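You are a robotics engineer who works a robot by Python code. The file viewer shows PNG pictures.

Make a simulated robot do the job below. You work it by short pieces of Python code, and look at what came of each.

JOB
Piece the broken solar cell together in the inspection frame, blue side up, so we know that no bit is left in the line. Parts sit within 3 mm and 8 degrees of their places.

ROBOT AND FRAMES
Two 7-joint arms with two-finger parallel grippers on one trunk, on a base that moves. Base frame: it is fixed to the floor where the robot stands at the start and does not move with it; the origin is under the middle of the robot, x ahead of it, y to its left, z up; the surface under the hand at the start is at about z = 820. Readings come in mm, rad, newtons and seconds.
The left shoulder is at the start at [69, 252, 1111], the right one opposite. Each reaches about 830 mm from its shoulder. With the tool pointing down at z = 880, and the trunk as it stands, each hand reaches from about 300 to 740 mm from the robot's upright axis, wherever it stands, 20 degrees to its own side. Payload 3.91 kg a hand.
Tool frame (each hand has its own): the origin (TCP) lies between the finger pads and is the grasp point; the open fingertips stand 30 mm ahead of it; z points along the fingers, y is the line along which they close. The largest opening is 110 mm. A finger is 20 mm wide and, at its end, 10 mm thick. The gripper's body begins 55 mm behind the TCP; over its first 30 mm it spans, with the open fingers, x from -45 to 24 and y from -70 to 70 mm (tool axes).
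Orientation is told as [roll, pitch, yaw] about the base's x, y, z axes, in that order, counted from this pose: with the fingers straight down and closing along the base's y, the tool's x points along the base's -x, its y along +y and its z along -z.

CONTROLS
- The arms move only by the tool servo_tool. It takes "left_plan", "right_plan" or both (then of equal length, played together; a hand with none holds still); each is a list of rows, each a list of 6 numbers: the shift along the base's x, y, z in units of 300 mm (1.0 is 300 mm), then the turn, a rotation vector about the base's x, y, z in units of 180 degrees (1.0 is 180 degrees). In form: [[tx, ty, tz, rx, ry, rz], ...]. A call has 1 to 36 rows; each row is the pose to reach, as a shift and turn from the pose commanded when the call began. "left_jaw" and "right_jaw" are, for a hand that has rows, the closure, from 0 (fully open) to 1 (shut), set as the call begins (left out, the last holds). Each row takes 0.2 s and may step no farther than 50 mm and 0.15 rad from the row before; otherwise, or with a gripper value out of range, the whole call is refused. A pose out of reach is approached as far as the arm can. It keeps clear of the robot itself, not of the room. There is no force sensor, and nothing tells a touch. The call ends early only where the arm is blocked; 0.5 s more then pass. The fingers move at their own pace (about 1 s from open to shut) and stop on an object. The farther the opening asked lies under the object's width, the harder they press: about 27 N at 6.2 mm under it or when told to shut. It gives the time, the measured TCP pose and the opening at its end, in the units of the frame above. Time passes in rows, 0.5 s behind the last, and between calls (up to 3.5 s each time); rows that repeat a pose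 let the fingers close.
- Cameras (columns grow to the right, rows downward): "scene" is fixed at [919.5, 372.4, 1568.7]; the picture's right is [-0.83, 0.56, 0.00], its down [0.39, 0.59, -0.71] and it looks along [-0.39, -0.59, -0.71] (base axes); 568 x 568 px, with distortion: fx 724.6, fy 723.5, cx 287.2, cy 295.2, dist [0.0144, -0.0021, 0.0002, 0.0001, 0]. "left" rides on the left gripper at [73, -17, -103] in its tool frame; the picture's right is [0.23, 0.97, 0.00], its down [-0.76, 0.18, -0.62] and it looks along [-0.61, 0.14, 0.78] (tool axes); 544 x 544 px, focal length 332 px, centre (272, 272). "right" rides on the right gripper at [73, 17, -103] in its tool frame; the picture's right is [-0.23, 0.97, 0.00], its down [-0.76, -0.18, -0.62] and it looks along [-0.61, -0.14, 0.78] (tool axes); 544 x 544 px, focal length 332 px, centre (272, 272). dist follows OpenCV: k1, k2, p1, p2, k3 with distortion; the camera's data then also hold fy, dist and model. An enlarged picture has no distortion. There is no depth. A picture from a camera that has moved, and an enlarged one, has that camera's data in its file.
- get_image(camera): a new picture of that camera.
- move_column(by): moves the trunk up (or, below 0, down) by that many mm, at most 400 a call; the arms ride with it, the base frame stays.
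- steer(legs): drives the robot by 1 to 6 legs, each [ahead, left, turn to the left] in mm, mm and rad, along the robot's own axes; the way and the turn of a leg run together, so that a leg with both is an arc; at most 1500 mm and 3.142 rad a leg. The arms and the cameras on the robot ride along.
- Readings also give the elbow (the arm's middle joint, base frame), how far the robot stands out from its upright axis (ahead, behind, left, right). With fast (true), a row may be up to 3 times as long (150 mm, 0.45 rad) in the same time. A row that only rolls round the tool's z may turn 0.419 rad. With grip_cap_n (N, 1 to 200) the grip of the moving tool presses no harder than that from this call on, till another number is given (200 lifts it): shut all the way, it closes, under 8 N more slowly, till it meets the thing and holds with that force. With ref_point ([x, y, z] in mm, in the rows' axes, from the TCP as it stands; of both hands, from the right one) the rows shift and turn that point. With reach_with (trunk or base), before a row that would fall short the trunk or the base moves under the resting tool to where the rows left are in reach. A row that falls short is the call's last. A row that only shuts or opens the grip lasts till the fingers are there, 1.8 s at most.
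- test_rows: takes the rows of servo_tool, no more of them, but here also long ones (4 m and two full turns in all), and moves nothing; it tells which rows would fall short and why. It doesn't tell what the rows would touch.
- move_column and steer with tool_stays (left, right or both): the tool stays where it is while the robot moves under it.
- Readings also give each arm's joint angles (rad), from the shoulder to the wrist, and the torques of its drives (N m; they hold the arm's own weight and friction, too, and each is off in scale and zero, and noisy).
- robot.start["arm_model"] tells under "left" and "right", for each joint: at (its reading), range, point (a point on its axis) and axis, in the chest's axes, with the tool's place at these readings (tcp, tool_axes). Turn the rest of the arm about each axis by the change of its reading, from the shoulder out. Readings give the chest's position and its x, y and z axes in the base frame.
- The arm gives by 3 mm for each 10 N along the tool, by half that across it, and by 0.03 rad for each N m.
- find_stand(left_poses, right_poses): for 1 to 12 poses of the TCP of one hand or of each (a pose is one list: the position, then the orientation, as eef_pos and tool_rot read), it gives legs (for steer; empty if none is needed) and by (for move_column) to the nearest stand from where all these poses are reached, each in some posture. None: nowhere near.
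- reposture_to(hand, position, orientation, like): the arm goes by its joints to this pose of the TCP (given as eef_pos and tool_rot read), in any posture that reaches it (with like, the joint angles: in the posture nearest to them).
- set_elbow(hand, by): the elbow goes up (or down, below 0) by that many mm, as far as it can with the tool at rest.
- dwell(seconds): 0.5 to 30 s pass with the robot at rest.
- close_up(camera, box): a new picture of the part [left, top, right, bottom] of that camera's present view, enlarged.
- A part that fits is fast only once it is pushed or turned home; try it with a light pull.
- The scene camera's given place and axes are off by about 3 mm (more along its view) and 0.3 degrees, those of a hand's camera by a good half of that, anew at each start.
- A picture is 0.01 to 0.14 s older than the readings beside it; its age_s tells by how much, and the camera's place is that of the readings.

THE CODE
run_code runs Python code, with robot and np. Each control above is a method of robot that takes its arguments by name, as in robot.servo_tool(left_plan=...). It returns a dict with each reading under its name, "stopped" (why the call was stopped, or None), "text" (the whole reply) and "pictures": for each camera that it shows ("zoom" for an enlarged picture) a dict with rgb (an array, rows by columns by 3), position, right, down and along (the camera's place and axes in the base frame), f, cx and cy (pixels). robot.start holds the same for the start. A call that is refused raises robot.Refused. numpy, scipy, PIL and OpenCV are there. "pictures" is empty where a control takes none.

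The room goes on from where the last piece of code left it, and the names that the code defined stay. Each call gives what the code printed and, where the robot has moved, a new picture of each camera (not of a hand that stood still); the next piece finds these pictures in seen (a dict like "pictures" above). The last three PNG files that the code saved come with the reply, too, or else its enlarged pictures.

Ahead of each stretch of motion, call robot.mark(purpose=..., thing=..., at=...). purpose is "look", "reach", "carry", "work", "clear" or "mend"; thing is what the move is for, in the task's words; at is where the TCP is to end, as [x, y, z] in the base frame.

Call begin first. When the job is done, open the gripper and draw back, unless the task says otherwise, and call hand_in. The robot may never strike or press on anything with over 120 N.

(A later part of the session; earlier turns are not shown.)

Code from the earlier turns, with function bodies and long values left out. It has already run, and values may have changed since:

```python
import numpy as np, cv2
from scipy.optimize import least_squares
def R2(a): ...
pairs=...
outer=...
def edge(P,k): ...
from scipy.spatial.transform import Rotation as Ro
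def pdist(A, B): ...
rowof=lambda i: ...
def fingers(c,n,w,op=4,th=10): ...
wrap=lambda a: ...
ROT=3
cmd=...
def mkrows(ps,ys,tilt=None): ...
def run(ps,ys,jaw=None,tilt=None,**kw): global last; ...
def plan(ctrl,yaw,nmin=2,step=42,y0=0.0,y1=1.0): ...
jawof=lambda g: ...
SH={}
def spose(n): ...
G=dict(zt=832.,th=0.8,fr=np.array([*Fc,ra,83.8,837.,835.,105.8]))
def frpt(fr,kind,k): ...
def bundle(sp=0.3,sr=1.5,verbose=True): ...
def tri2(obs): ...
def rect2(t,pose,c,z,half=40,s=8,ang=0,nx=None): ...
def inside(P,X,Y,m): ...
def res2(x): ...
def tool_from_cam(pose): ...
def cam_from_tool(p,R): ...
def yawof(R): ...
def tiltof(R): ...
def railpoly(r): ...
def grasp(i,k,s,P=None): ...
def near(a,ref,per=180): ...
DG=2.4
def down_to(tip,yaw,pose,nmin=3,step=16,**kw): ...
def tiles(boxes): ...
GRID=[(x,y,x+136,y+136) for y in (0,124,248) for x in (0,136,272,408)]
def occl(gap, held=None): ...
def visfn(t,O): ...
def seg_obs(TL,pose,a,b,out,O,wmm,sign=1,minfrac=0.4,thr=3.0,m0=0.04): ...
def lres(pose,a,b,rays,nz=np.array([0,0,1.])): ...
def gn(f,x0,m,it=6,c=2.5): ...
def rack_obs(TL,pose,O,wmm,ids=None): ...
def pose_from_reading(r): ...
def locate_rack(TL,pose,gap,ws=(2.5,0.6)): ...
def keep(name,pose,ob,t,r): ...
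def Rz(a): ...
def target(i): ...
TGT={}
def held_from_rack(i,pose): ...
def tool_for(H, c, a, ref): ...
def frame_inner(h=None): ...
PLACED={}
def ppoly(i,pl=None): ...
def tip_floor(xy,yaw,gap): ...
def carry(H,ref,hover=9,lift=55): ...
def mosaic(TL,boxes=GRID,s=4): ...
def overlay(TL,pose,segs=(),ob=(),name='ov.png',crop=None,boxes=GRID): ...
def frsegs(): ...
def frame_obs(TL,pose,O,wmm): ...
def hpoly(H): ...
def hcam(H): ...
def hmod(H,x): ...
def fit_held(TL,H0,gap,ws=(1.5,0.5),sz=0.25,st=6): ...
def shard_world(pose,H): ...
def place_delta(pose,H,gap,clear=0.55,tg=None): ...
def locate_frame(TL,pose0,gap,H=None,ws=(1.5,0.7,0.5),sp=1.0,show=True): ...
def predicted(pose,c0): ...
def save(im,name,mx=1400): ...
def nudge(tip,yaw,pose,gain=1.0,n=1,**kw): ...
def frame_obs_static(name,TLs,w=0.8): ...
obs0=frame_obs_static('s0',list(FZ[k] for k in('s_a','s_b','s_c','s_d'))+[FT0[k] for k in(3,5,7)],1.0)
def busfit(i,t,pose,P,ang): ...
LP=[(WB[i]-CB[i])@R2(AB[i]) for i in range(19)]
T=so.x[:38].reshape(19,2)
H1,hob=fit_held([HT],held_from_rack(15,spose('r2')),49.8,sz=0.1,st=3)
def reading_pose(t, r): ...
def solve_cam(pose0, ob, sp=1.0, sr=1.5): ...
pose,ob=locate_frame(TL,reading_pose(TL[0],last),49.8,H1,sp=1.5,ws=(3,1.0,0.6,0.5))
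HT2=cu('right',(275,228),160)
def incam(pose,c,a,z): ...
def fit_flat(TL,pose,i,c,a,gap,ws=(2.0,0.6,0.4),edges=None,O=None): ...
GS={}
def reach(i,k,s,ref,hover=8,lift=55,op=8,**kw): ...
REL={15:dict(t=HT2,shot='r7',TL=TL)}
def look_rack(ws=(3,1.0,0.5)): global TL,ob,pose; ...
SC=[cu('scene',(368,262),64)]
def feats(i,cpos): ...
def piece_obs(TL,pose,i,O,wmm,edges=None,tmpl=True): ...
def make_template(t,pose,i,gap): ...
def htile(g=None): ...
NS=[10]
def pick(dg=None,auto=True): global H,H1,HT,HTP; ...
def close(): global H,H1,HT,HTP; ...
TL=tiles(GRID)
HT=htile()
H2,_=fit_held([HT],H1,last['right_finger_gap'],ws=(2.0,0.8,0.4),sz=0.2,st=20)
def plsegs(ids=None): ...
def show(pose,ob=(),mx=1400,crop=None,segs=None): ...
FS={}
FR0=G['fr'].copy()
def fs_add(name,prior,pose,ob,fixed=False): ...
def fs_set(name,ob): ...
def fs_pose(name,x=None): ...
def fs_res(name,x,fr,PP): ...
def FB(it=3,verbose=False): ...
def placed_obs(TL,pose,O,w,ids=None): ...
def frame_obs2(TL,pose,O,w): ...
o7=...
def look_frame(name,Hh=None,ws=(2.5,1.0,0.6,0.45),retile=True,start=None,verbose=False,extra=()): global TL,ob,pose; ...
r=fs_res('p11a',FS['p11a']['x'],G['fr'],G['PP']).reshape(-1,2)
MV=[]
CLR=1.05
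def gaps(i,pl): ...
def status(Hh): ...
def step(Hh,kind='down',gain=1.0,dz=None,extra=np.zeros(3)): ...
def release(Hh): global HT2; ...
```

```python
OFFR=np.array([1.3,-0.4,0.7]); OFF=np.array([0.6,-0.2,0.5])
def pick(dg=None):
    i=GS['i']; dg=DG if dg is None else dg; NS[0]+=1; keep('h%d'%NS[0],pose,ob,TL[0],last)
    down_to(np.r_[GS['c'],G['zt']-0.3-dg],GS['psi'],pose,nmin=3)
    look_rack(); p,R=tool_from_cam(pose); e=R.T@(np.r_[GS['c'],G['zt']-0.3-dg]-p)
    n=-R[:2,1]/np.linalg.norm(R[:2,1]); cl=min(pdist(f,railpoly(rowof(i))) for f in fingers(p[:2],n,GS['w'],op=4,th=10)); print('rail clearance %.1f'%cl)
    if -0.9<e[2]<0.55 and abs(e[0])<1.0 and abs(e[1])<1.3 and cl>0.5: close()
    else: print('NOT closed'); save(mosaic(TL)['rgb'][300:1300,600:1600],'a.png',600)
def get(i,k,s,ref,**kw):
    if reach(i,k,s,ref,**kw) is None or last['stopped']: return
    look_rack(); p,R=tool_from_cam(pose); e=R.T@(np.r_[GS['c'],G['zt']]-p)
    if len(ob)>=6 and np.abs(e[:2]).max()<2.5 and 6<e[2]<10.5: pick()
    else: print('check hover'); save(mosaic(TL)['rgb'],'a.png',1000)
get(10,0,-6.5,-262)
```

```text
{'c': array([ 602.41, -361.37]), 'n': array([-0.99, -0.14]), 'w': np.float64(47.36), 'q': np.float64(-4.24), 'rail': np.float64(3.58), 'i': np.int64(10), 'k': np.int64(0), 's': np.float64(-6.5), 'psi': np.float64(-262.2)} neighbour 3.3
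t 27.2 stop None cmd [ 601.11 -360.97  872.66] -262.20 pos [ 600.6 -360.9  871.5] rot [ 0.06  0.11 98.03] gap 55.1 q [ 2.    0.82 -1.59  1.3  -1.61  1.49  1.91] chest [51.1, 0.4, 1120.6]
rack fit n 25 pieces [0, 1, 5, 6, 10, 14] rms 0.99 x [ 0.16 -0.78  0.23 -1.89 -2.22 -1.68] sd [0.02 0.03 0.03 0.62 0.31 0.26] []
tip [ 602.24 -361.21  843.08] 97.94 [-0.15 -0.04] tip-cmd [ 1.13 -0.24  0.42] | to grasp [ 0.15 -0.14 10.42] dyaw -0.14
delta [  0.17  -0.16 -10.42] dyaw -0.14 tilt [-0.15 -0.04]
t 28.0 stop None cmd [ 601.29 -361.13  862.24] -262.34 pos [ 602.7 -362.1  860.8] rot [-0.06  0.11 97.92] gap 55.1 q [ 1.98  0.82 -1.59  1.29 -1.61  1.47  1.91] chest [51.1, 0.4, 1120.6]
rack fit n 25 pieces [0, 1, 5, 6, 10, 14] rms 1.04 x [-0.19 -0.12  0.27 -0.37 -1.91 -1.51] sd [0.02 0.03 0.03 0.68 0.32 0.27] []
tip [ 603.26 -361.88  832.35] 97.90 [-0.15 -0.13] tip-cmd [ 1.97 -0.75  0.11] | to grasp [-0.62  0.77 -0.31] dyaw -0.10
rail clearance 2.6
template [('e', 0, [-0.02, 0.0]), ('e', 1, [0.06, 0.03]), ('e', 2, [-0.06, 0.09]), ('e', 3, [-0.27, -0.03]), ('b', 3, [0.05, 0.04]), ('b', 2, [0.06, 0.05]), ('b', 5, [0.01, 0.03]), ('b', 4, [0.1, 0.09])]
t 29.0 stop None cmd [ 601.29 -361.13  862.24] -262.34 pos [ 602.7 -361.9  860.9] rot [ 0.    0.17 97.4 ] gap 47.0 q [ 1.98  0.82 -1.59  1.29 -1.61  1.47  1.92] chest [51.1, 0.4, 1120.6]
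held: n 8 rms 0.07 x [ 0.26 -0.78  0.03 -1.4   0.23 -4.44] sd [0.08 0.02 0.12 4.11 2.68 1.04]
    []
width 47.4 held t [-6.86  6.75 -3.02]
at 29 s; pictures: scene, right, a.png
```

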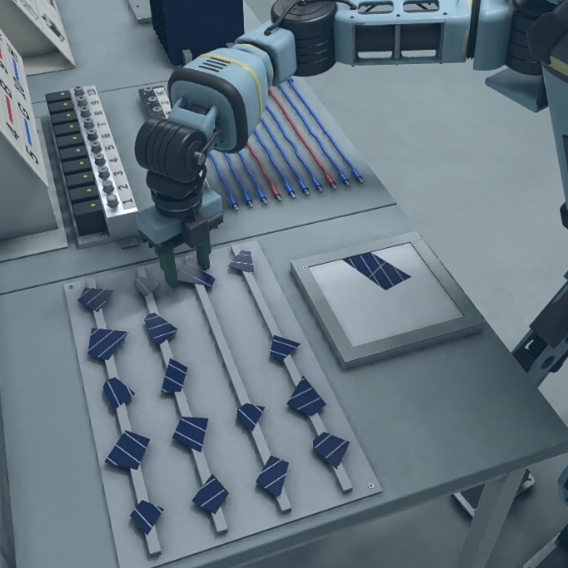

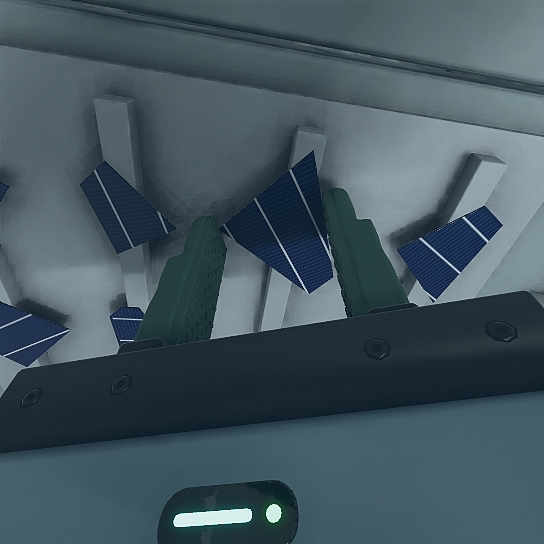

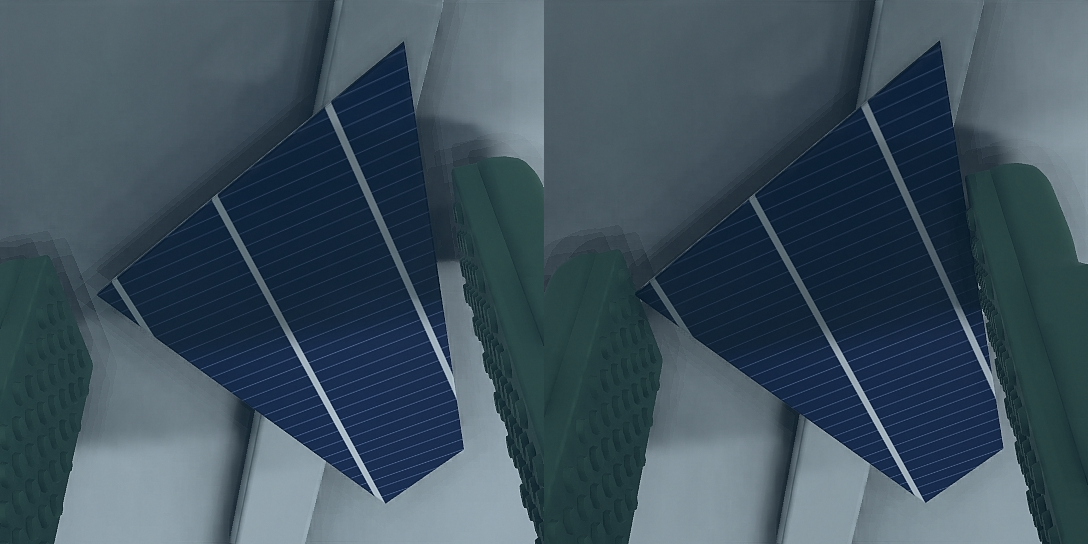

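```python
def put(ref,hover=6.5):
    global H2,HT,TL
    i=H1['i']; c,a=TGT.get(i) or target(i); xy,yaw=tool_for(H1,c,a,ref); z=tip_floor(xy,yaw,last['right_finger_gap'])
    e=np.r_[xy,z+hover+30]-OFFP; s=cmd['p']; lift=55
    ps,ys=plan([s+[0,0,lift],s+[0,0,lift],e+[0,0,lift-hover],e+[0,0,lift-hover],e],yaw,nmin=10,y0=0.1,y1=0.92)
    tt=robot.test_rows(right_plan=mkrows(ps,ys))
    if 'every row' not in tt['text']: print(tt['text']); return
    robot.mark(purpose='carry',thing='solar cell shard',at=[float(v) for v in np.r_[xy,z+31]-OFFP])
    run(ps,ys)
    HT=htile(); H2,hb=fit_held([HT],H1,last['right_finger_gap'],ws=(2.0,0.8,0.4),sz=0.15,st=8)
    NS[0]+=1; look_frame('p%d_%d'%(i,NS[0]),H2)
    q,aa,tl=shard_world(pose,H2); r=fs_res(list(FS)[-1],FS[list(FS)[-1]]['x'],G['fr'],G['PP'])
    if last['stopped'] or len(hb)<5 or np.linalg.norm(H2['t']-H1['t'])>0.6 or np.linalg.norm(q[:2]-c)>2.5 or np.median(np.abs(r))>1.2 or G['sd'][2]>0.45:
        print('check before lowering'); status(H2); show(pose,mx=1200); return
    step(H2)
OFFP=np.array([1.1,-0.6,0.5])
put(-117)
```

```text
t 34.2 stop None cmd [ 403.3  -182.72  873.4 ] -116.91 pos [ 404.7 -182.7  872.6] rot [  -0.06   -0.11 -117.  ] gap 46.3 q [ 2.01  0.83 -1.66  2.2  -1.68  1.49  0.28] chest [51.2, 0.4, 1120.1]
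held: n 7 rms 0.26 x [-0.02 -0.    0.02 -3.01  1.31  0.43] sd [0.08 0.02 0.13 5.49 3.06 1.12]
    []
p10_17 n 33 frame edges [0, 1, 2, 3] pieces [11, 15] med 0.42 bad 0 x [-0.83 -0.21  0.01  0.42  0.27 -0.57] sd [0.14 0.16 0.19]
  tip [ 404.29 -183.07  843.77] -117.03 [-0.01  0.18] tip-cmd [ 0.98 -0.35  0.38]
shard err [-0.14  0.23] -0.15 deg tilt [0.21 0.16] tip above support 6.39 shard top above floor 9.93
delta [ 0.12 -0.24 -5.34] dyaw 0.15 tilt [-0.01  0.18]
t 35.1 stop None cmd [ 403.42 -182.96  868.06] -116.76 pos [ 404.8 -182.3  867.2] rot [  -0.06    0.   -117.11] gap 46.3 q [ 2.    0.83 -1.66  2.19 -1.7   1.48  0.27] chest [51.2, 0.4, 1120.1]
p10_18 n 33 frame edges [0, 1, 2, 3] pieces [11, 15] med 0.42 bad 0 x [-0.02 -0.74 -0.3   0.04  0.26 -0.67] sd [0.14 0.16 0.18]
  tip [ 405.06 -183.51  838.22] -117.09 [0.03 0.16] tip-cmd [ 1.63 -0.55  0.16]
  commanded [ 0.12 -0.24 -5.34] 0.15 moved [ 0.77 -0.43 -5.56] -0.06 dq [-11.   0.  -5.  -5. -14.  -9.  -4.] tau [13.72, 0.55, 8.04, 0.57]
shard err [ 0.61 -0.21] -0.21 deg tilt [0.16 0.18] tip above support 0.84 shard top above floor 4.37
  gaps if dropped now {15: 1.45, 11: 1.48}
at 35 s; pictures: scene, right, a.png
```

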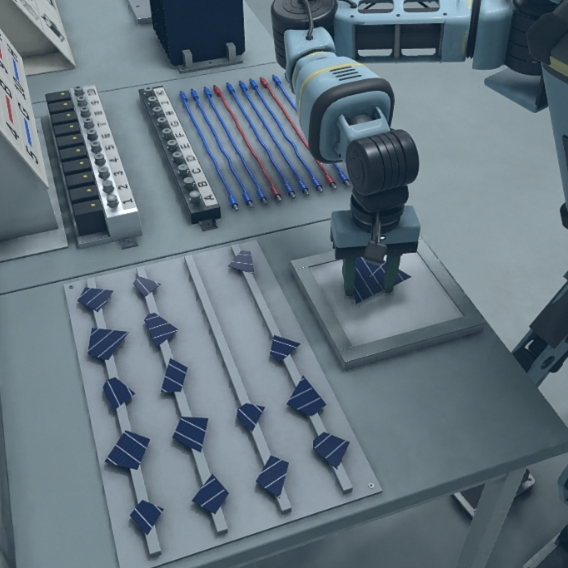

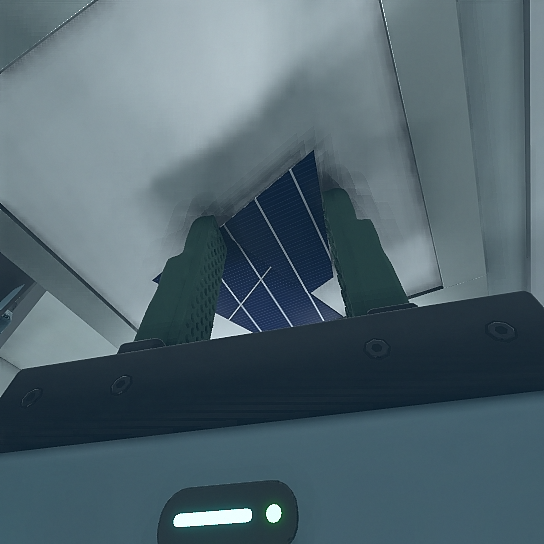

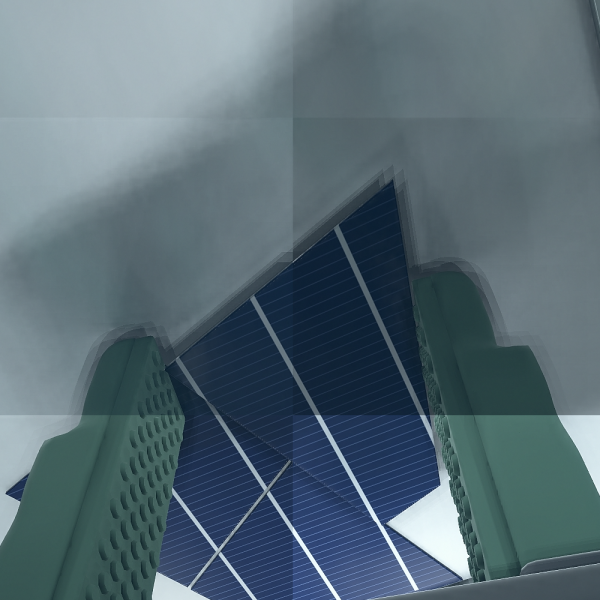

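```python
step(H2,'nudge',gain=1.15)
```

```text
shard err [ 0.61 -0.21] -0.21 deg tilt [0.16 0.18] tip above support 0.84 shard top above floor 4.37
delta [-0.74  0.23  0.24] dyaw 0.24
t 35.6 stop None cmd [ 402.68 -182.73  868.3 ] -116.52 pos [ 403.8 -183.1  867.5] rot [  -0.17    0.06 -116.71] gap 46.3 q [ 2.    0.83 -1.66  2.19 -1.7   1.48  0.27] chest [51.2, 0.4, 1120.1]
p10_19 n 34 frame edges [0, 1, 2, 3] pieces [11, 15] med 0.46 bad 0 x [ 0.06  0.25 -0.07 -0.1   0.05  1.46] sd [0.14 0.16 0.18]
  tip [ 404.24 -182.95  838.17] -116.58 [0.   0.15] tip-cmd [ 1.56 -0.22 -0.13]
  commanded [-0.74  0.23  0.24] 0.24 moved [-0.82  0.56 -0.04] 0.51 dq [ 0. -2. -2.  2.  0.  0. -5.] tau [13.05, 0.96, 8.09, 0.83]
shard err [-0.12  0.38] 0.30 deg tilt [0.18 0.19] tip above support 0.81 shard top above floor 4.34
  gaps if dropped now {15: 1.12, 11: 0.64}
at 36 s; pictures: scene, a.png
```

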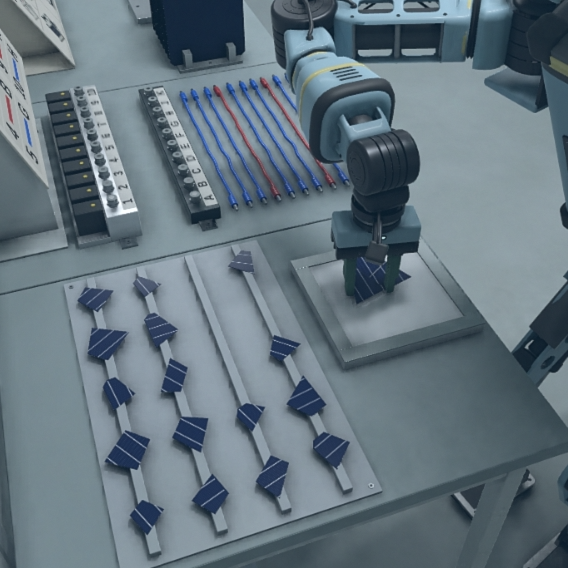

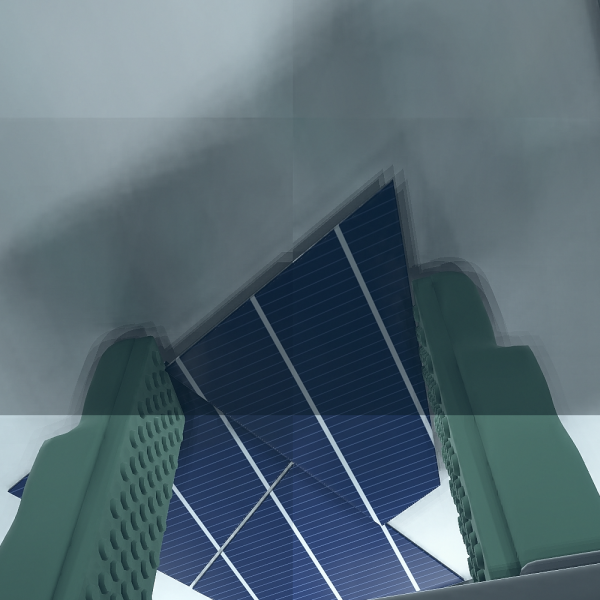

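```python
from scipy.optimize import minimize
def joint_pts():
    J=[]
    for (i,k),(j,l) in pairs:
        a,b,t,n=edge(LP[i]+T[i],k); c,d,_,_=edge(LP[j]+T[j],l); s=sorted([(c-a)@t,(d-a)@t]); lo,hi=max(0,s[0]),min(np.linalg.norm(b-a),s[1])
        if hi-lo>1: J+=[(i,a+t*u-T[i],j,l) for u in(lo,hi)]
    return J
JP=joint_pts()
def allgaps(P):
    g=[]
    for i,pt,j,l in JP:
        X=R2(P[i,2])@pt+P[i,:2]; Y=R2(P[j,2]).T@(X-P[j,:2]); a,n=EDG[j,l]; g.append((Y-a)@n)
    fr=G['fr']
    for i,k in outer:
        for v in (k,(k+1)%len(LP[i])):
            X=R2(fr[2]).T@(R2(P[i,2])@LP[i][v]+P[i,:2]-fr[:2]); n=np.round(R2(ROT*np.pi/2)@EDG[i,k][1]); g.append(fr[3]-X@n)
    return np.array(g)
EDG={(i,k):(edge(LP[i],k)[0],edge(LP[i],k)[3]) for i in range(19) for k in range(len(LP[i]))}
def retarget():
    free=[i for i in range(19) if i not in PLACED]; P0=np.array([[*(PLACED[i] if i in PLACED else target(i))[0],(PLACED[i] if i in PLACED else target(i))[1]] for i in range(19)])
    if not free: return
    def mk(x): P=P0.copy(); P[free]+=x.reshape(-1,3)*[1,1,1/25]; return P
    so=least_squares(lambda x:np.r_[np.exp(-(allgaps(mk(x))-1)/0.6),x*np.tile([0.5,0.5,1.5],len(free))],np.zeros(3*len(free)))
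    P=mk(so.x)
    for i in free: TGT[i]=(P[i,:2],P[i,2])
    g=allgaps(P); print('retarget: min gap %.2f max %.2f, largest shift %.2f'%(g.min(),g.max(),np.abs(so.x).max()))
release(H2); retarget()
```

```text
t 36.2 stop None cmd [ 402.68 -182.73  868.3 ] -116.52 pos [ 403.8 -183.1  867.5] rot [  -0.17    0.06 -116.71] gap 53.9 q [ 2.    0.83 -1.66  2.19 -1.7   1.48  0.27] chest [51.2, 0.4, 1120.1]
flat 10 n 8 rms 0.59 moved [0.01 0.04] 0.01 deg sd [0.02 0.04 0.03] | off target [-0.11  0.43] 0.31 deg
    []
q10_20 n 71 frame edges [1, 2, 3] pieces [10, 11, 15] med 0.35 bad 0 x [ 0.01  0.29 -0.12  0.37  0.55  1.52] sd [0.13 0.15 0.18]
  tip [ 404.18 -182.92  838.08] -116.57 [0.03 0.18] tip-cmd [ 1.5  -0.19 -0.22]
  drop [-0.    0.14] in tool [ 0.13 -0.07] 0.02 off target [-0.15  0.5 ] 0.32 gaps {15: 1.12, 11: 0.64}
held: n 8 rms 0.36 x [ 0.06 -0.   -0.08 -2.52 -0.09 -0.01] sd [0.14 0.02 0.24 5.48 4.24 1.13]
    []
retarget: min gap 0.61 max 1.56, largest shift 0.35
at 36 s; pictures: scene, right, a.png
```

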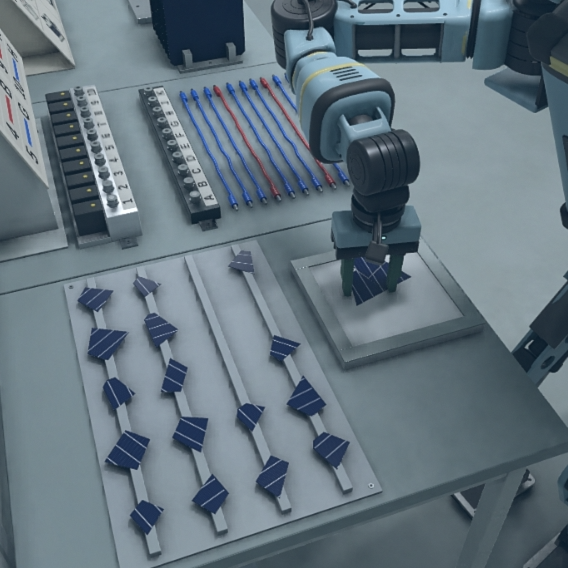

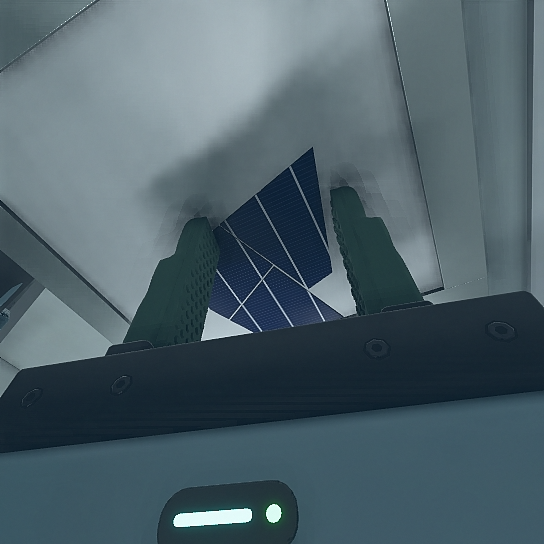

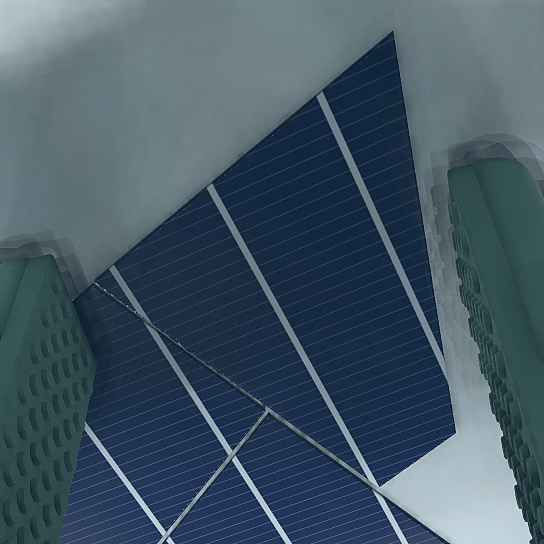

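```python
def shoulder():
    return (np.array(last['chest position'])+np.array(last['chest axes']).T@[20,-252,0])
def down_to(tip,yaw,pose,nmin=3,step=16,**kw):
    p,R=tool_from_cam(pose); d=np.array(tip)-p; dy=wrap(yaw-yawof(R)); rad=(cmd['p']-shoulder())[:2]; rad/=np.linalg.norm(rad)
    print('delta',d,'dyaw %.2f'%dy); d=d-np.r_[BIAS[0]*rad+BIAS[1]*np.array([-rad[1],rad[0]]),BIAS[2]]
    e=cmd['p']+d; ps,ys=plan([np.r_[e[:2],cmd['p'][2]+0.25*d[2]],np.r_[e[:2],cmd['p'][2]+0.4*d[2]],e],cmd['yaw']+dy,nmin=nmin,step=step,y1=0.7)
    return run(ps,ys,**kw)
BIAS=np.array([0.45,-0.15,-0.25])
for s in (-1,-0.5,0,0.5,1,1.5): print(s,round(grasp(18,1,s)['rail'],2),round(grasp(18,1,s)['q'],1))
get(18,1,0.5,-148)
```

```text
-1 1.71 -0.0
-0.5 1.67 -0.5
0 1.32 -1.0
0.5 0.98 -1.5
1 0.63 -2.0
1.5 0.29 -2.5
{'c': array([609.13,  -1.62]), 'n': array([-0.53,  0.85]), 'w': np.float64(40.89), 'q': np.float64(-1.51), 'rail': np.float64(0.98), 'i': np.int64(18), 'k': np.int64(1), 's': np.float64(0.5), 'psi': np.float64(-147.95)} neighbour 23.3
t 39.0 stop None cmd [607.83  -1.22 872.66] -147.95 pos [608.1  -2.4 873. ] rot [  -0.29   -0.06 -148.05] gap 48.8 q [ 2.01  0.02 -1.61  0.95 -1.6   1.5   0.37] chest [51.8, -0.6, 1119.6]
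rack fit n 18 pieces [12, 13, 17, 18] rms 0.97 x [ 0.24  0.72 -0.94 -0.99  0.9   0.89] sd [0.04 0.04 0.08 0.72 1.01 0.42] [((18, 1), [-0.21, -0.09])]
tip [609.05  -1.35 842.71] -147.90 [0.1  0.31] tip-cmd [ 1.22 -0.13  0.05] | to grasp [-0.04  0.31 10.05] dyaw -0.04
delta [  0.08  -0.27 -10.05] dyaw -0.04
t 40.0 stop None cmd [607.44  -1.55 862.86] -147.99 pos [608.   -0.9 862.7] rot [  -0.17   -0.06 -148.05] gap 48.8 q [ 1.99  0.02 -1.61  0.94 -1.61  1.49  0.37] chest [51.7, -0.7, 1119.6]
rack fit n 18 pieces [12, 13, 17, 18] rms 1.01 x [-0.4  -0.07 -0.89  0.01  0.2   1.73] sd [0.03 0.04 0.06 0.74 1.01 0.42] []
tip [608.26  -1.35 832.99] -147.83 [0.07 0.2 ] tip-cmd [0.82 0.2  0.12] | to grasp [0.59 0.7  0.32] dyaw -0.12
rail clearance 1.9
template [('e', 0, [-0.04, 0.05]), ('e', 1, [0.18, -0.03]), ('e', 2, [0.06, -0.02]), ('e', 3, [-0.03, -0.01]), ('e', 4, [0.09, 0.13]), ('b', 1, [-0.1, -0.17]), ('b', 0, [0.25, 0.27]), ('b', 3, [-0.08, -0.11]), ('b', 2, [0.21, 0.24])]
t 40.9 stop None cmd [607.44  -1.55 862.86] -147.99 pos [608.1  -1.2 862.5] rot [  -0.17   -0.06 -148.05] gap 40.6 q [ 1.99  0.02 -1.61  0.94 -1.61  1.49  0.37] chest [51.8, -0.7, 1119.6]
held: n 9 rms 0.33 x [-0.03 -0.61 -0.18  2.17 -5.36 -0.92] sd [0.07 0.03 0.11 4.83 3.52 2.08]
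    []
width 40.9 held t [ 0.05 -2.74 -2.55]
at 41 s; pictures: scene, right, a.png
```

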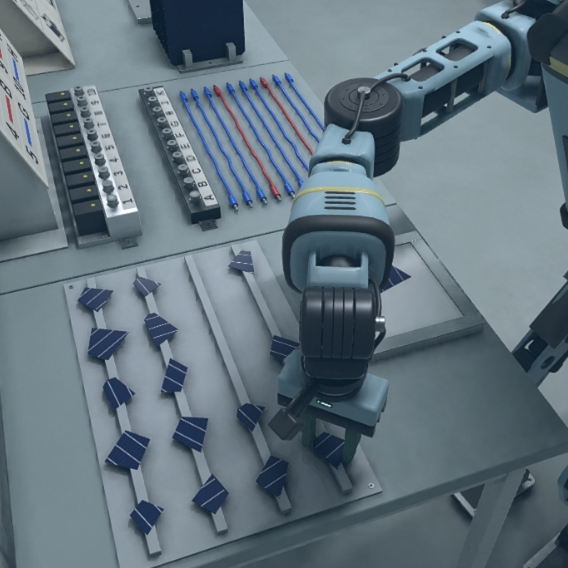

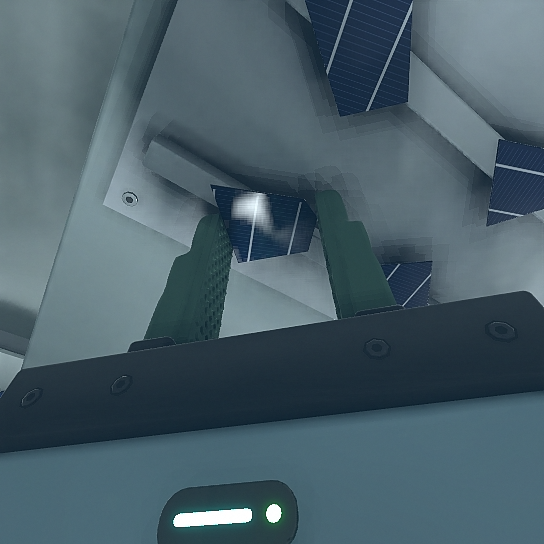

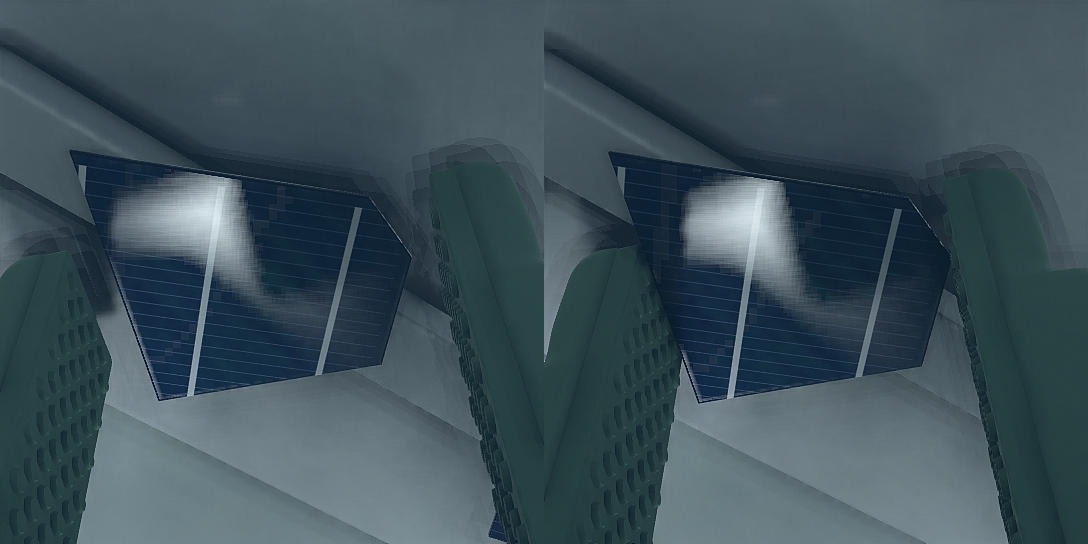

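```python
BIAS=np.array([0.3,-0.1,-0.15]); put(-82)
```

```text
t 43.8 stop None cmd [ 465.9  -117.53  875.26] -81.69 pos [ 467.5 -118.8  875.5] rot [ -0.11   0.   -81.7 ] gap 40.6 q [ 2.02  0.58 -1.63  1.9  -1.65  1.5  -0.39] chest [51.8, -0.7, 1119.4]
held: n 9 rms 0.31 x [ 0.05  0.03 -0.09  2.39  0.26 -0.45] sd [0.07 0.02 0.11 4.73 3.49 2.07]
    []
p18_23 n 20 frame edges [1, 2, 3] pieces [10, 11] med 0.28 bad 0 x [-0.52  0.26  0.21 -0.76  1.19  0.77] sd [0.14 0.16 0.22]
  tip [ 467.21 -118.19  845.72] -81.65 [-0.07  0.14] tip-cmd [ 1.31 -0.67  0.46]
shard err [ 0.24 -0.01] 0.07 deg tilt [ 0.28 -0.15] tip above support 6.43 shard top above floor 11.48
delta [-0.23  0.01 -5.38] dyaw -0.07
t 44.6 stop None cmd [ 465.34 -117.52  870.03] -81.76 pos [ 467.2 -117.4  868.4] rot [ -0.11   0.   -81.7 ] gap 40.6 q [ 2.01  0.57 -1.64  1.9  -1.66  1.49 -0.39] chest [51.8, -0.7, 1119.4]
p18_24 n 17 frame edges [1, 2, 3] pieces [11] med 0.52 bad 0 x [-0.08 -0.28  0.3  -0.45  0.7  -1.64] sd [0.14 0.17 0.23]
  tip [ 467.14 -118.48  839.82] -81.76 [-0.1   0.13] tip-cmd [ 1.79 -0.96 -0.22]
  commanded [-0.55  0.01 -5.23] -0.07 moved [-0.07 -0.29 -5.9 ] -0.11 dq [-11.  -2.  -5.  -2. -11.  -6.   0.] tau [16.13, 0.33, 9.02, 0.31]
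shard err [ 0.17 -0.29] -0.05 deg tilt [ 0.31 -0.13] tip above support 0.50 shard top above floor 5.56
  gaps if dropped now {'rimu': 0.85, 'rimv': 1.0}
at 45 s; pictures: scene, right, a.png
```

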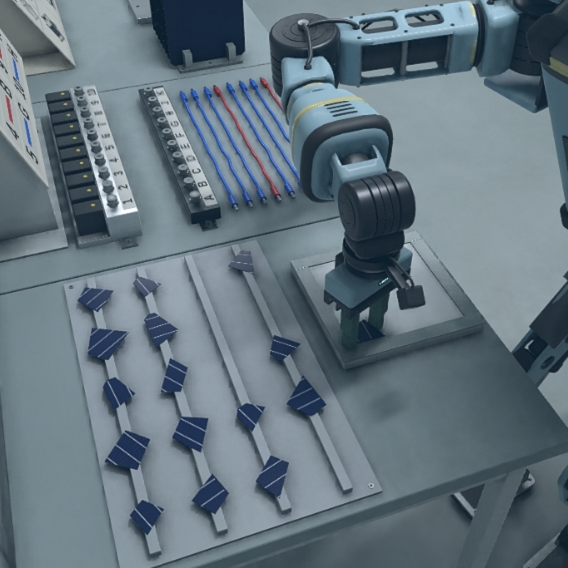

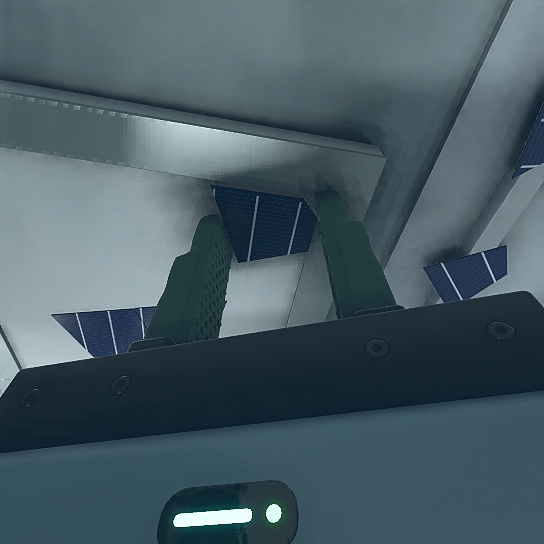

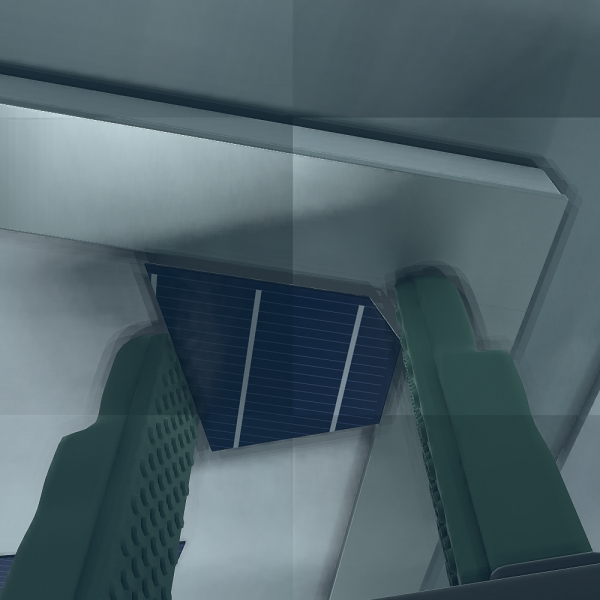

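```python
release(H2); retarget(); print(G['fr'])
```

```text
t 45.2 stop None cmd [ 465.34 -117.52  870.03] -81.76 pos [ 466.3 -118.2  869.9] rot [ -0.11   0.   -81.7 ] gap 47.8 q [ 2.01  0.57 -1.64  1.9  -1.66  1.49 -0.39] chest [51.8, -0.7, 1119.4]
flat 18 n 8 rms 0.61 moved [0.2  0.04] -0.14 deg sd [0.02 0.04 0.06] | off target [ 0.2  -0.16] -0.03 deg
    []
q18_25 n 28 frame edges [2] pieces [11, 18] med 0.16 bad 1 x [ 1.    0.   -0.62 -0.28  0.02 -1.29] sd [0.62 0.23 0.2 ]
  tip [ 467.65 -118.18  840.28] -81.70 [-0.07  0.1 ] tip-cmd [ 2.3  -0.66  0.25]
  drop [0.69 0.03] in tool [-0.07  0.68] -0.08 off target [ 0.68 -0.19] 0.03 gaps {'rimu': 0.2, 'rimv': 0.78}
held: n 8 rms 0.23 x [ 0.09  0.03 -0.05  3.34 -3.47  0.13] sd [0.11 0.03 0.18 6.17 6.74 2.27]
    []
retarget: min gap 0.20 max 1.78, largest shift 0.45
[ 388.27 -169.09   -0.25   84.23  839.33  836.91  104.84]
at 45 s; pictures: scene, right, a.png
```

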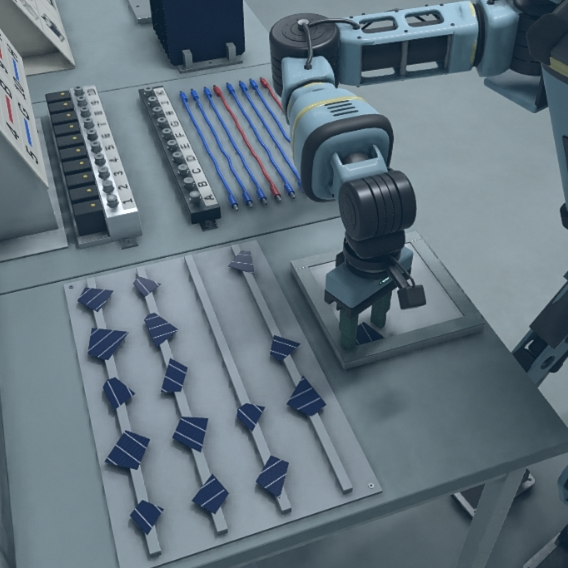

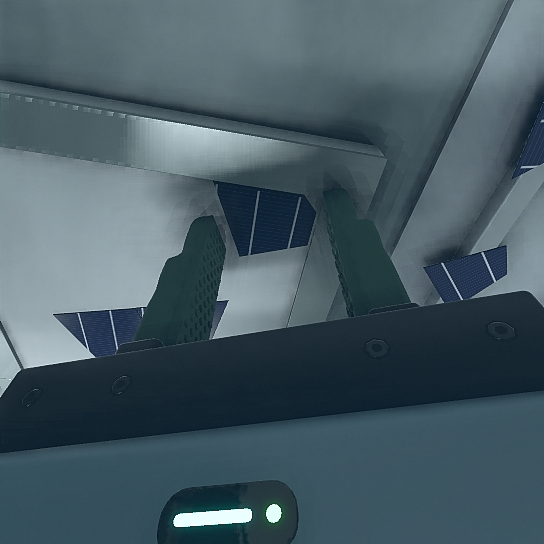

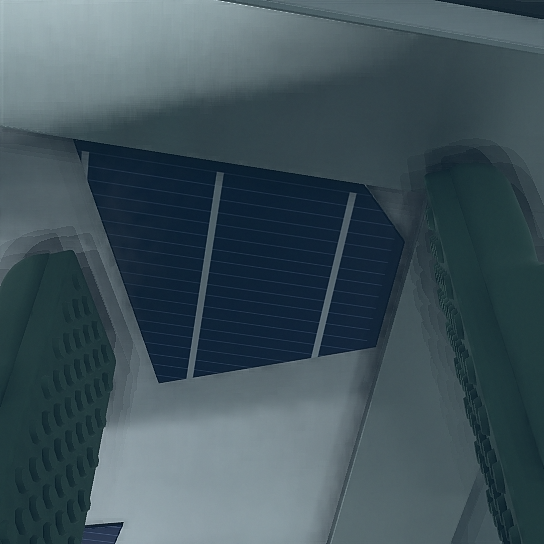

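```python
def refit_last(i,ws=(1.8,0.9,0.6,0.45)):
    name=list(FS)[-1]; p0=FS[name]['x'].copy(); start=fs_pose(list(FS)[-2]); pl=PLACED.pop(i); old=fs_pose(name)
    look_frame(name,None,ws=ws,retile=False,start=start)
    PLACED[i]=fit_flat([HT2],pose,i,*pl,last['right_finger_gap'],ws=(1.5,0.6,0.35))
    look_frame(name,None,ws=(0.6,0.45),retile=False,start=pose,extra=[HT2])
    print('off target',PLACED[i][0]-target(i)[0],'gaps',gaps(i,PLACED[i]))
refit_last(18); retarget(); show(pose,ob if False else [o for o in ob if o[0][0] not in 'eb'])
```

```text
q18_25 n 20 frame edges [1, 2, 3] pieces [10, 11] med 0.29 bad 0 x [-0.07  0.4  -0.33 -0.39  0.58 -0.91] sd [0.14 0.16 0.22]
  tip [ 466.58 -117.78  840.57] -81.68 [-0.08  0.13] tip-cmd [ 1.23 -0.26  0.54]
flat 18 n 9 rms 1.21 moved [-1.1   0.15] 0.12 deg sd [0.02 0.04 0.06] | off target [-0.44 -0.06] 0.15 deg
    [('e', 2, [0.18, 0.14]), ('e', 3, [-0.16, -0.19])]
q18_25 n 42 frame edges [1, 2, 3] pieces [10, 11, 18] med 0.31 bad 1 x [-0.09  0.38 -0.37 -2.11 -0.09 -0.8 ] sd [0.13 0.15 0.19]
  tip [ 466.55 -117.8   840.53] -81.68 [-0.18  0.1 ] tip-cmd [ 1.21 -0.28  0.49]
off target [-0.45 -0.05] gaps {'rimu': 1.32, 'rimv': 0.96}
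retarget: min gap 0.60 max 1.58, largest shift 0.37
at 45 s; pictures: a.png
```

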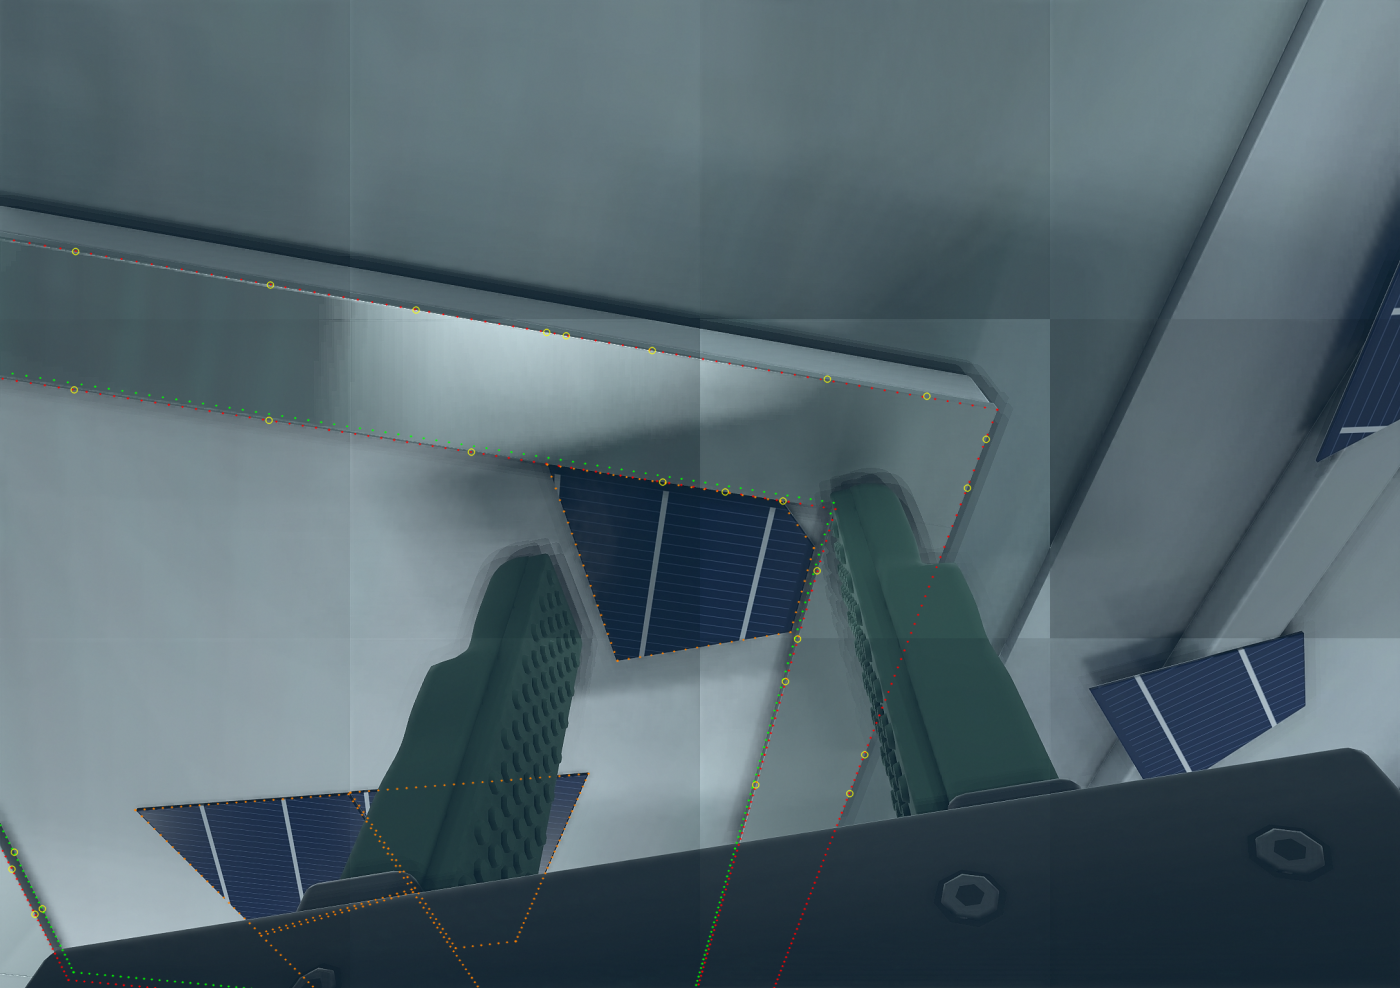

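```python
def rim_occ(pose):
    O=[]; fr=G['fr']
    for k in range(4):
        for s0,s1 in zip(np.linspace(-90,60,6),np.linspace(-60,90,6)):
            Q=np.array([(fr[3]-0.45,s0),(fr[3]-0.45,s1),(fr[3]+8,s1),(fr[3]+8,s0)])@R2(fr[2]+k*np.pi/2).T+fr[:2]
            Y=(np.c_[Q,np.full(4,fr[4])]-pose[0])@pose[1]
            if Y[:,2].min()>20: O.append(Y[:,:2]/Y[:,2:])
    return O
_placed_obs=placed_obs
def placed_obs(TL,pose,O,w,ids=None):
    ob=[]; RO=rim_occ(pose)
    for j in (PLACED if ids is None else ids):
        P=ppoly(j); Y=(np.c_[P,np.full(len(P),G['fr'][5])]-pose[0])@pose[1]; q=Y[:,:2]/Y[:,2:]; lo,hi=q.min(0)-0.02,q.max(0)+0.02
        ob+=_placed_obs(TL,pose,[o for o in O+RO if (o.max(0)>lo).all() and (o.min(0)<hi).all()],w,ids=[j])
    return ob
def release(Hh):
    global HT2
    i=Hh['i']; before=shard_world(pose,Hh); g0=last['right_finger_gap']; p0=pose
    robot.mark(purpose='clear',thing='solar cell shard',at=[float(v) for v in cmd['p']])
    run([cmd['p']],[cmd['yaw']],jaw=jawof(g0+7))
    HT2=htile(); NS[0]+=1; name='q%d_%d'%(i,NS[0]); p,R=tool_from_cam(p0); z=G['fr'][5]+G['th']
    Hf=dict(i=i,t=R.T@(np.r_[before[0][:2],z]-p),R=R.T@Rz(before[1]))
    look_frame(name,Hf,ws=(1.3,0.7,0.45),start=p0); print('  hand moved',tool_from_cam(pose)[0]-p)
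    PLACED[i]=fit_flat([HT2],pose,i,before[0][:2],before[1],0,ws=(1.0,0.5,0.35),O=occl(last['right_finger_gap'])+rim_occ(pose))
    look_frame(name,None,ws=(0.45,),retile=False,start=pose,extra=[HT2])
    print('  drop',PLACED[i][0]-before[0][:2],'%.2f'%wrap(np.degrees(PLACED[i][1]-before[1])),'off nominal',PLACED[i][0]-target(i)[0],'%.2f'%wrap(np.degrees(PLACED[i][1]-target(i)[1])),'gaps',gaps(i,PLACED[i]))
    p,R=tool_from_cam(pose); Hf=dict(i=i,t=R.T@(np.r_[PLACED[i][0],G['fr'][5]+G['th']]-p),R=R.T@Rz(PLACED[i][1]))
    fit_held([HT2],Hf,last['right_finger_gap'],ws=(0.4,),sz=1,st=40)
    retarget(); save(HT2['rgb'],'a.png')
def down_to(tip,yaw,pose,nmin=3,step=16,**kw):
    p,R=tool_from_cam(pose); d=np.array(tip)-p; dy=wrap(yaw-yawof(R)); rad=(cmd['p']-shoulder())[:2]; rad/=np.linalg.norm(rad)
    print('delta',d,'dyaw %.2f'%dy); d=d-np.r_[BIAS[0]*rad+BIAS[1]*np.array([-rad[1],rad[0]]),BIAS[2]]
    fz=np.array([0.35,0.72,0.92,0.98,1]); fx=np.array([0.7,1,1,1,1])
    return run([cmd['p']+d*[a,a,b] for a,b in zip(fx,fz)],list(cmd['yaw']+dy*fx),**kw)
BIAS=np.array([0.15,0,-0.1])
get(17,0,-1.5,-92)
```

```text
{'c': array([594.04, -77.42]), 'n': array([-1.  ,  0.04]), 'w': np.float64(42.18), 'q': np.float64(-3.87), 'rail': np.float64(7.76), 'i': np.int64(17), 'k': np.int64(0), 's': np.float64(-1.5), 'psi': np.float64(-92.53)} neighbour 9.2
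t 47.4 stop None cmd [592.74 -77.02 872.66] -92.53 pos [593.9 -76.5 872.7] rot [ -0.29  -0.17 -92.65] gap 49.7 q [ 2.01  0.27 -1.61  1.24 -1.61  1.5  -0.55] chest [52.1, -0.1, 1119.2]
rack fit n 19 pieces [8, 12, 13, 16, 17] rms 0.52 x [-0.34  0.15 -0.52 -0.61  0.57 -0.42] sd [0.03 0.04 0.06 0.82 0.63 0.39] []
tip [593.8  -77.03 843.23] -92.59 [-0.17  0.33] tip-cmd [ 1.06 -0.01  0.56] | to grasp [-0.34  0.32 10.56] dyaw 0.07
delta [  0.24  -0.39 -10.56] dyaw 0.07
t 48.4 stop None cmd [592.84 -77.46 862.2 ] -92.46 pos [593.9 -77.2 862.1] rot [ -0.29  -0.17 -92.65] gap 49.7 q [ 2.    0.27 -1.62  1.24 -1.62  1.48 -0.56] chest [52.1, -0.1, 1119.2]
rack fit n 17 pieces [8, 12, 13, 17] rms 0.52 x [-0.41  0.14 -1.1   0.38 -0.07  0.49] sd [0.02 0.04 0.06 0.94 0.79 0.46] []
tip [594.06 -77.46 832.13] -92.57 [-0.17  0.31] tip-cmd [ 1.22 -0.01 -0.07] | to grasp [ 0.04 -0.02 -0.53] dyaw 0.05
rail clearance 7.7
template [('e', 0, [0.0, -0.0]), ('e', 1, [-0.07, -0.1]), ('e', 2, [-0.03, 0.02]), ('e', 3, [-0.02, -0.01]), ('b', 3, [0.03, 0.06]), ('b', 2, [0.09, 0.05]), ('b', 5, [0.04, 0.06]), ('b', 4, [0.08, 0.06])]
t 49.4 stop None cmd [592.84 -77.46 862.2 ] -92.46 pos [593.8 -77.6 862.2] rot [ -0.17   0.06 -92.65] gap 41.5 q [ 2.    0.27 -1.62  1.24 -1.62  1.48 -0.56] chest [52.1, -0.2, 1119.2]
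held: n 8 rms 0.09 x [-0.07  0.08 -0.    0.22 -0.13  0.22] sd [0.07 0.04 0.13 3.6  3.19 1.61]
    []
width 42.2 held t [ 1.46 -4.58 -3.22]
at 49 s; pictures: scene, right, a.png
```

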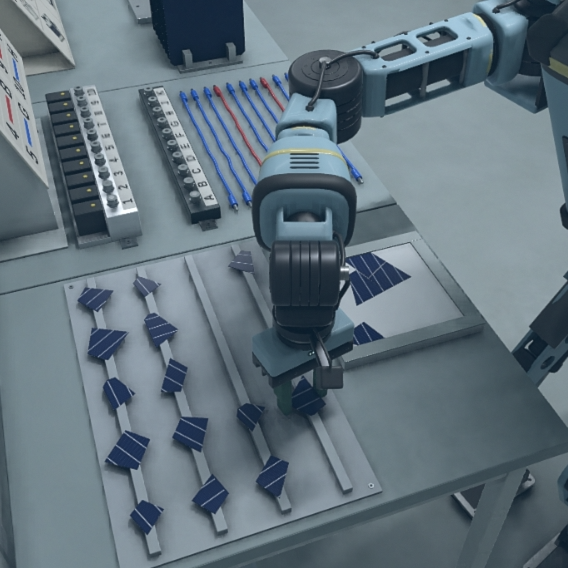

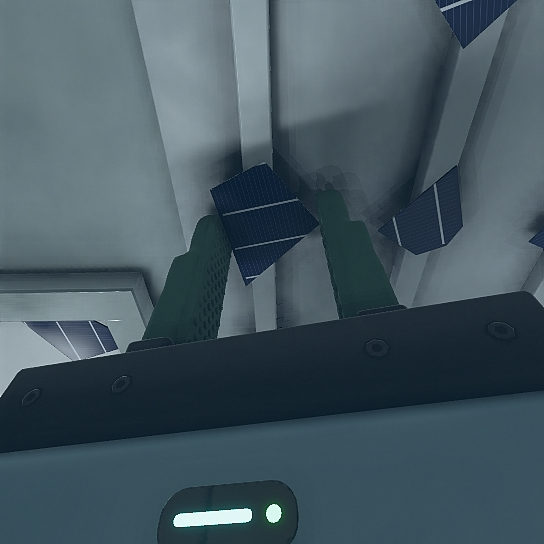

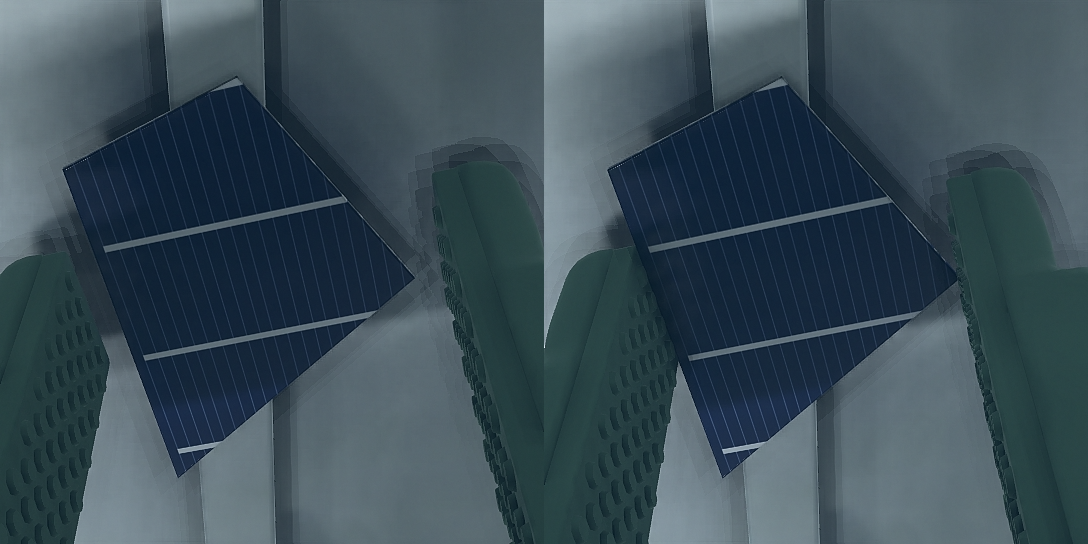

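```python
BIAS=np.array([0.25,0,-0.35]); put(-194)
```

```text
t 53.4 stop None cmd [ 374.38 -100.8   875.34] -194.38 pos [ 375.5 -101.6  873.3] rot [  0.11  -0.06 165.81] gap 41.5 q [ 2.    0.58 -1.65  2.2  -1.69  1.51  1.87] chest [52.8, -1.2, 1119.5]
held: n 8 rms 0.21 x [0.03 0.   0.01 0.44 0.6  0.5 ] sd [0.07 0.04 0.12 3.58 3.16 1.59]
    []
p17_28 n 37 frame edges [1, 2] pieces [10, 11, 15, 18] med 0.36 bad 0 x [-0.68 -0.41 -0.07  2.87  0.83 -0.94] sd [0.13 0.13 0.17]
  tip [ 375.52 -101.07  845.16] 165.74 [0.19 0.22] tip-cmd [ 1.14 -0.27 -0.18]
shard err [0.08 0.31] 0.09 deg tilt [ 0.14 -0.05] tip above support 5.82 shard top above floor 11.45
delta [-0.09 -0.31 -4.77] dyaw -0.09
t 54.5 stop None cmd [ 374.07 -101.22  870.91] -194.48 pos [ 375.5 -101.4  869.4] rot [  0.11  -0.06 165.81] gap 41.5 q [ 1.99  0.58 -1.65  2.2  -1.7   1.51  1.87] chest [52.9, -1.2, 1119.5]
p17_29 n 36 frame edges [1, 2] pieces [10, 11, 15, 18] med 0.32 bad 0 x [-0.29 -0.05  0.51  3.16  1.41 -1.56] sd [0.13 0.13 0.17]
  tip [ 375.45 -101.22  840.92] 165.76 [0.21 0.2 ] tip-cmd [ 1.38 -0.    0.01]
  commanded [-0.31 -0.42 -4.42] -0.09 moved [-0.07 -0.15 -4.24] 0.03 dq [ -9.   0.  -5.  -2. -11.  -5.   0.] tau [13.93, 1.37, 8.11, 1.01]
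shard err [0.01 0.16] 0.12 deg tilt [ 0.11 -0.03] tip above support 1.58 shard top above floor 7.20
  gaps if dropped now {'rimv': 0.55}
at 55 s; pictures: scene, right, a.png
```

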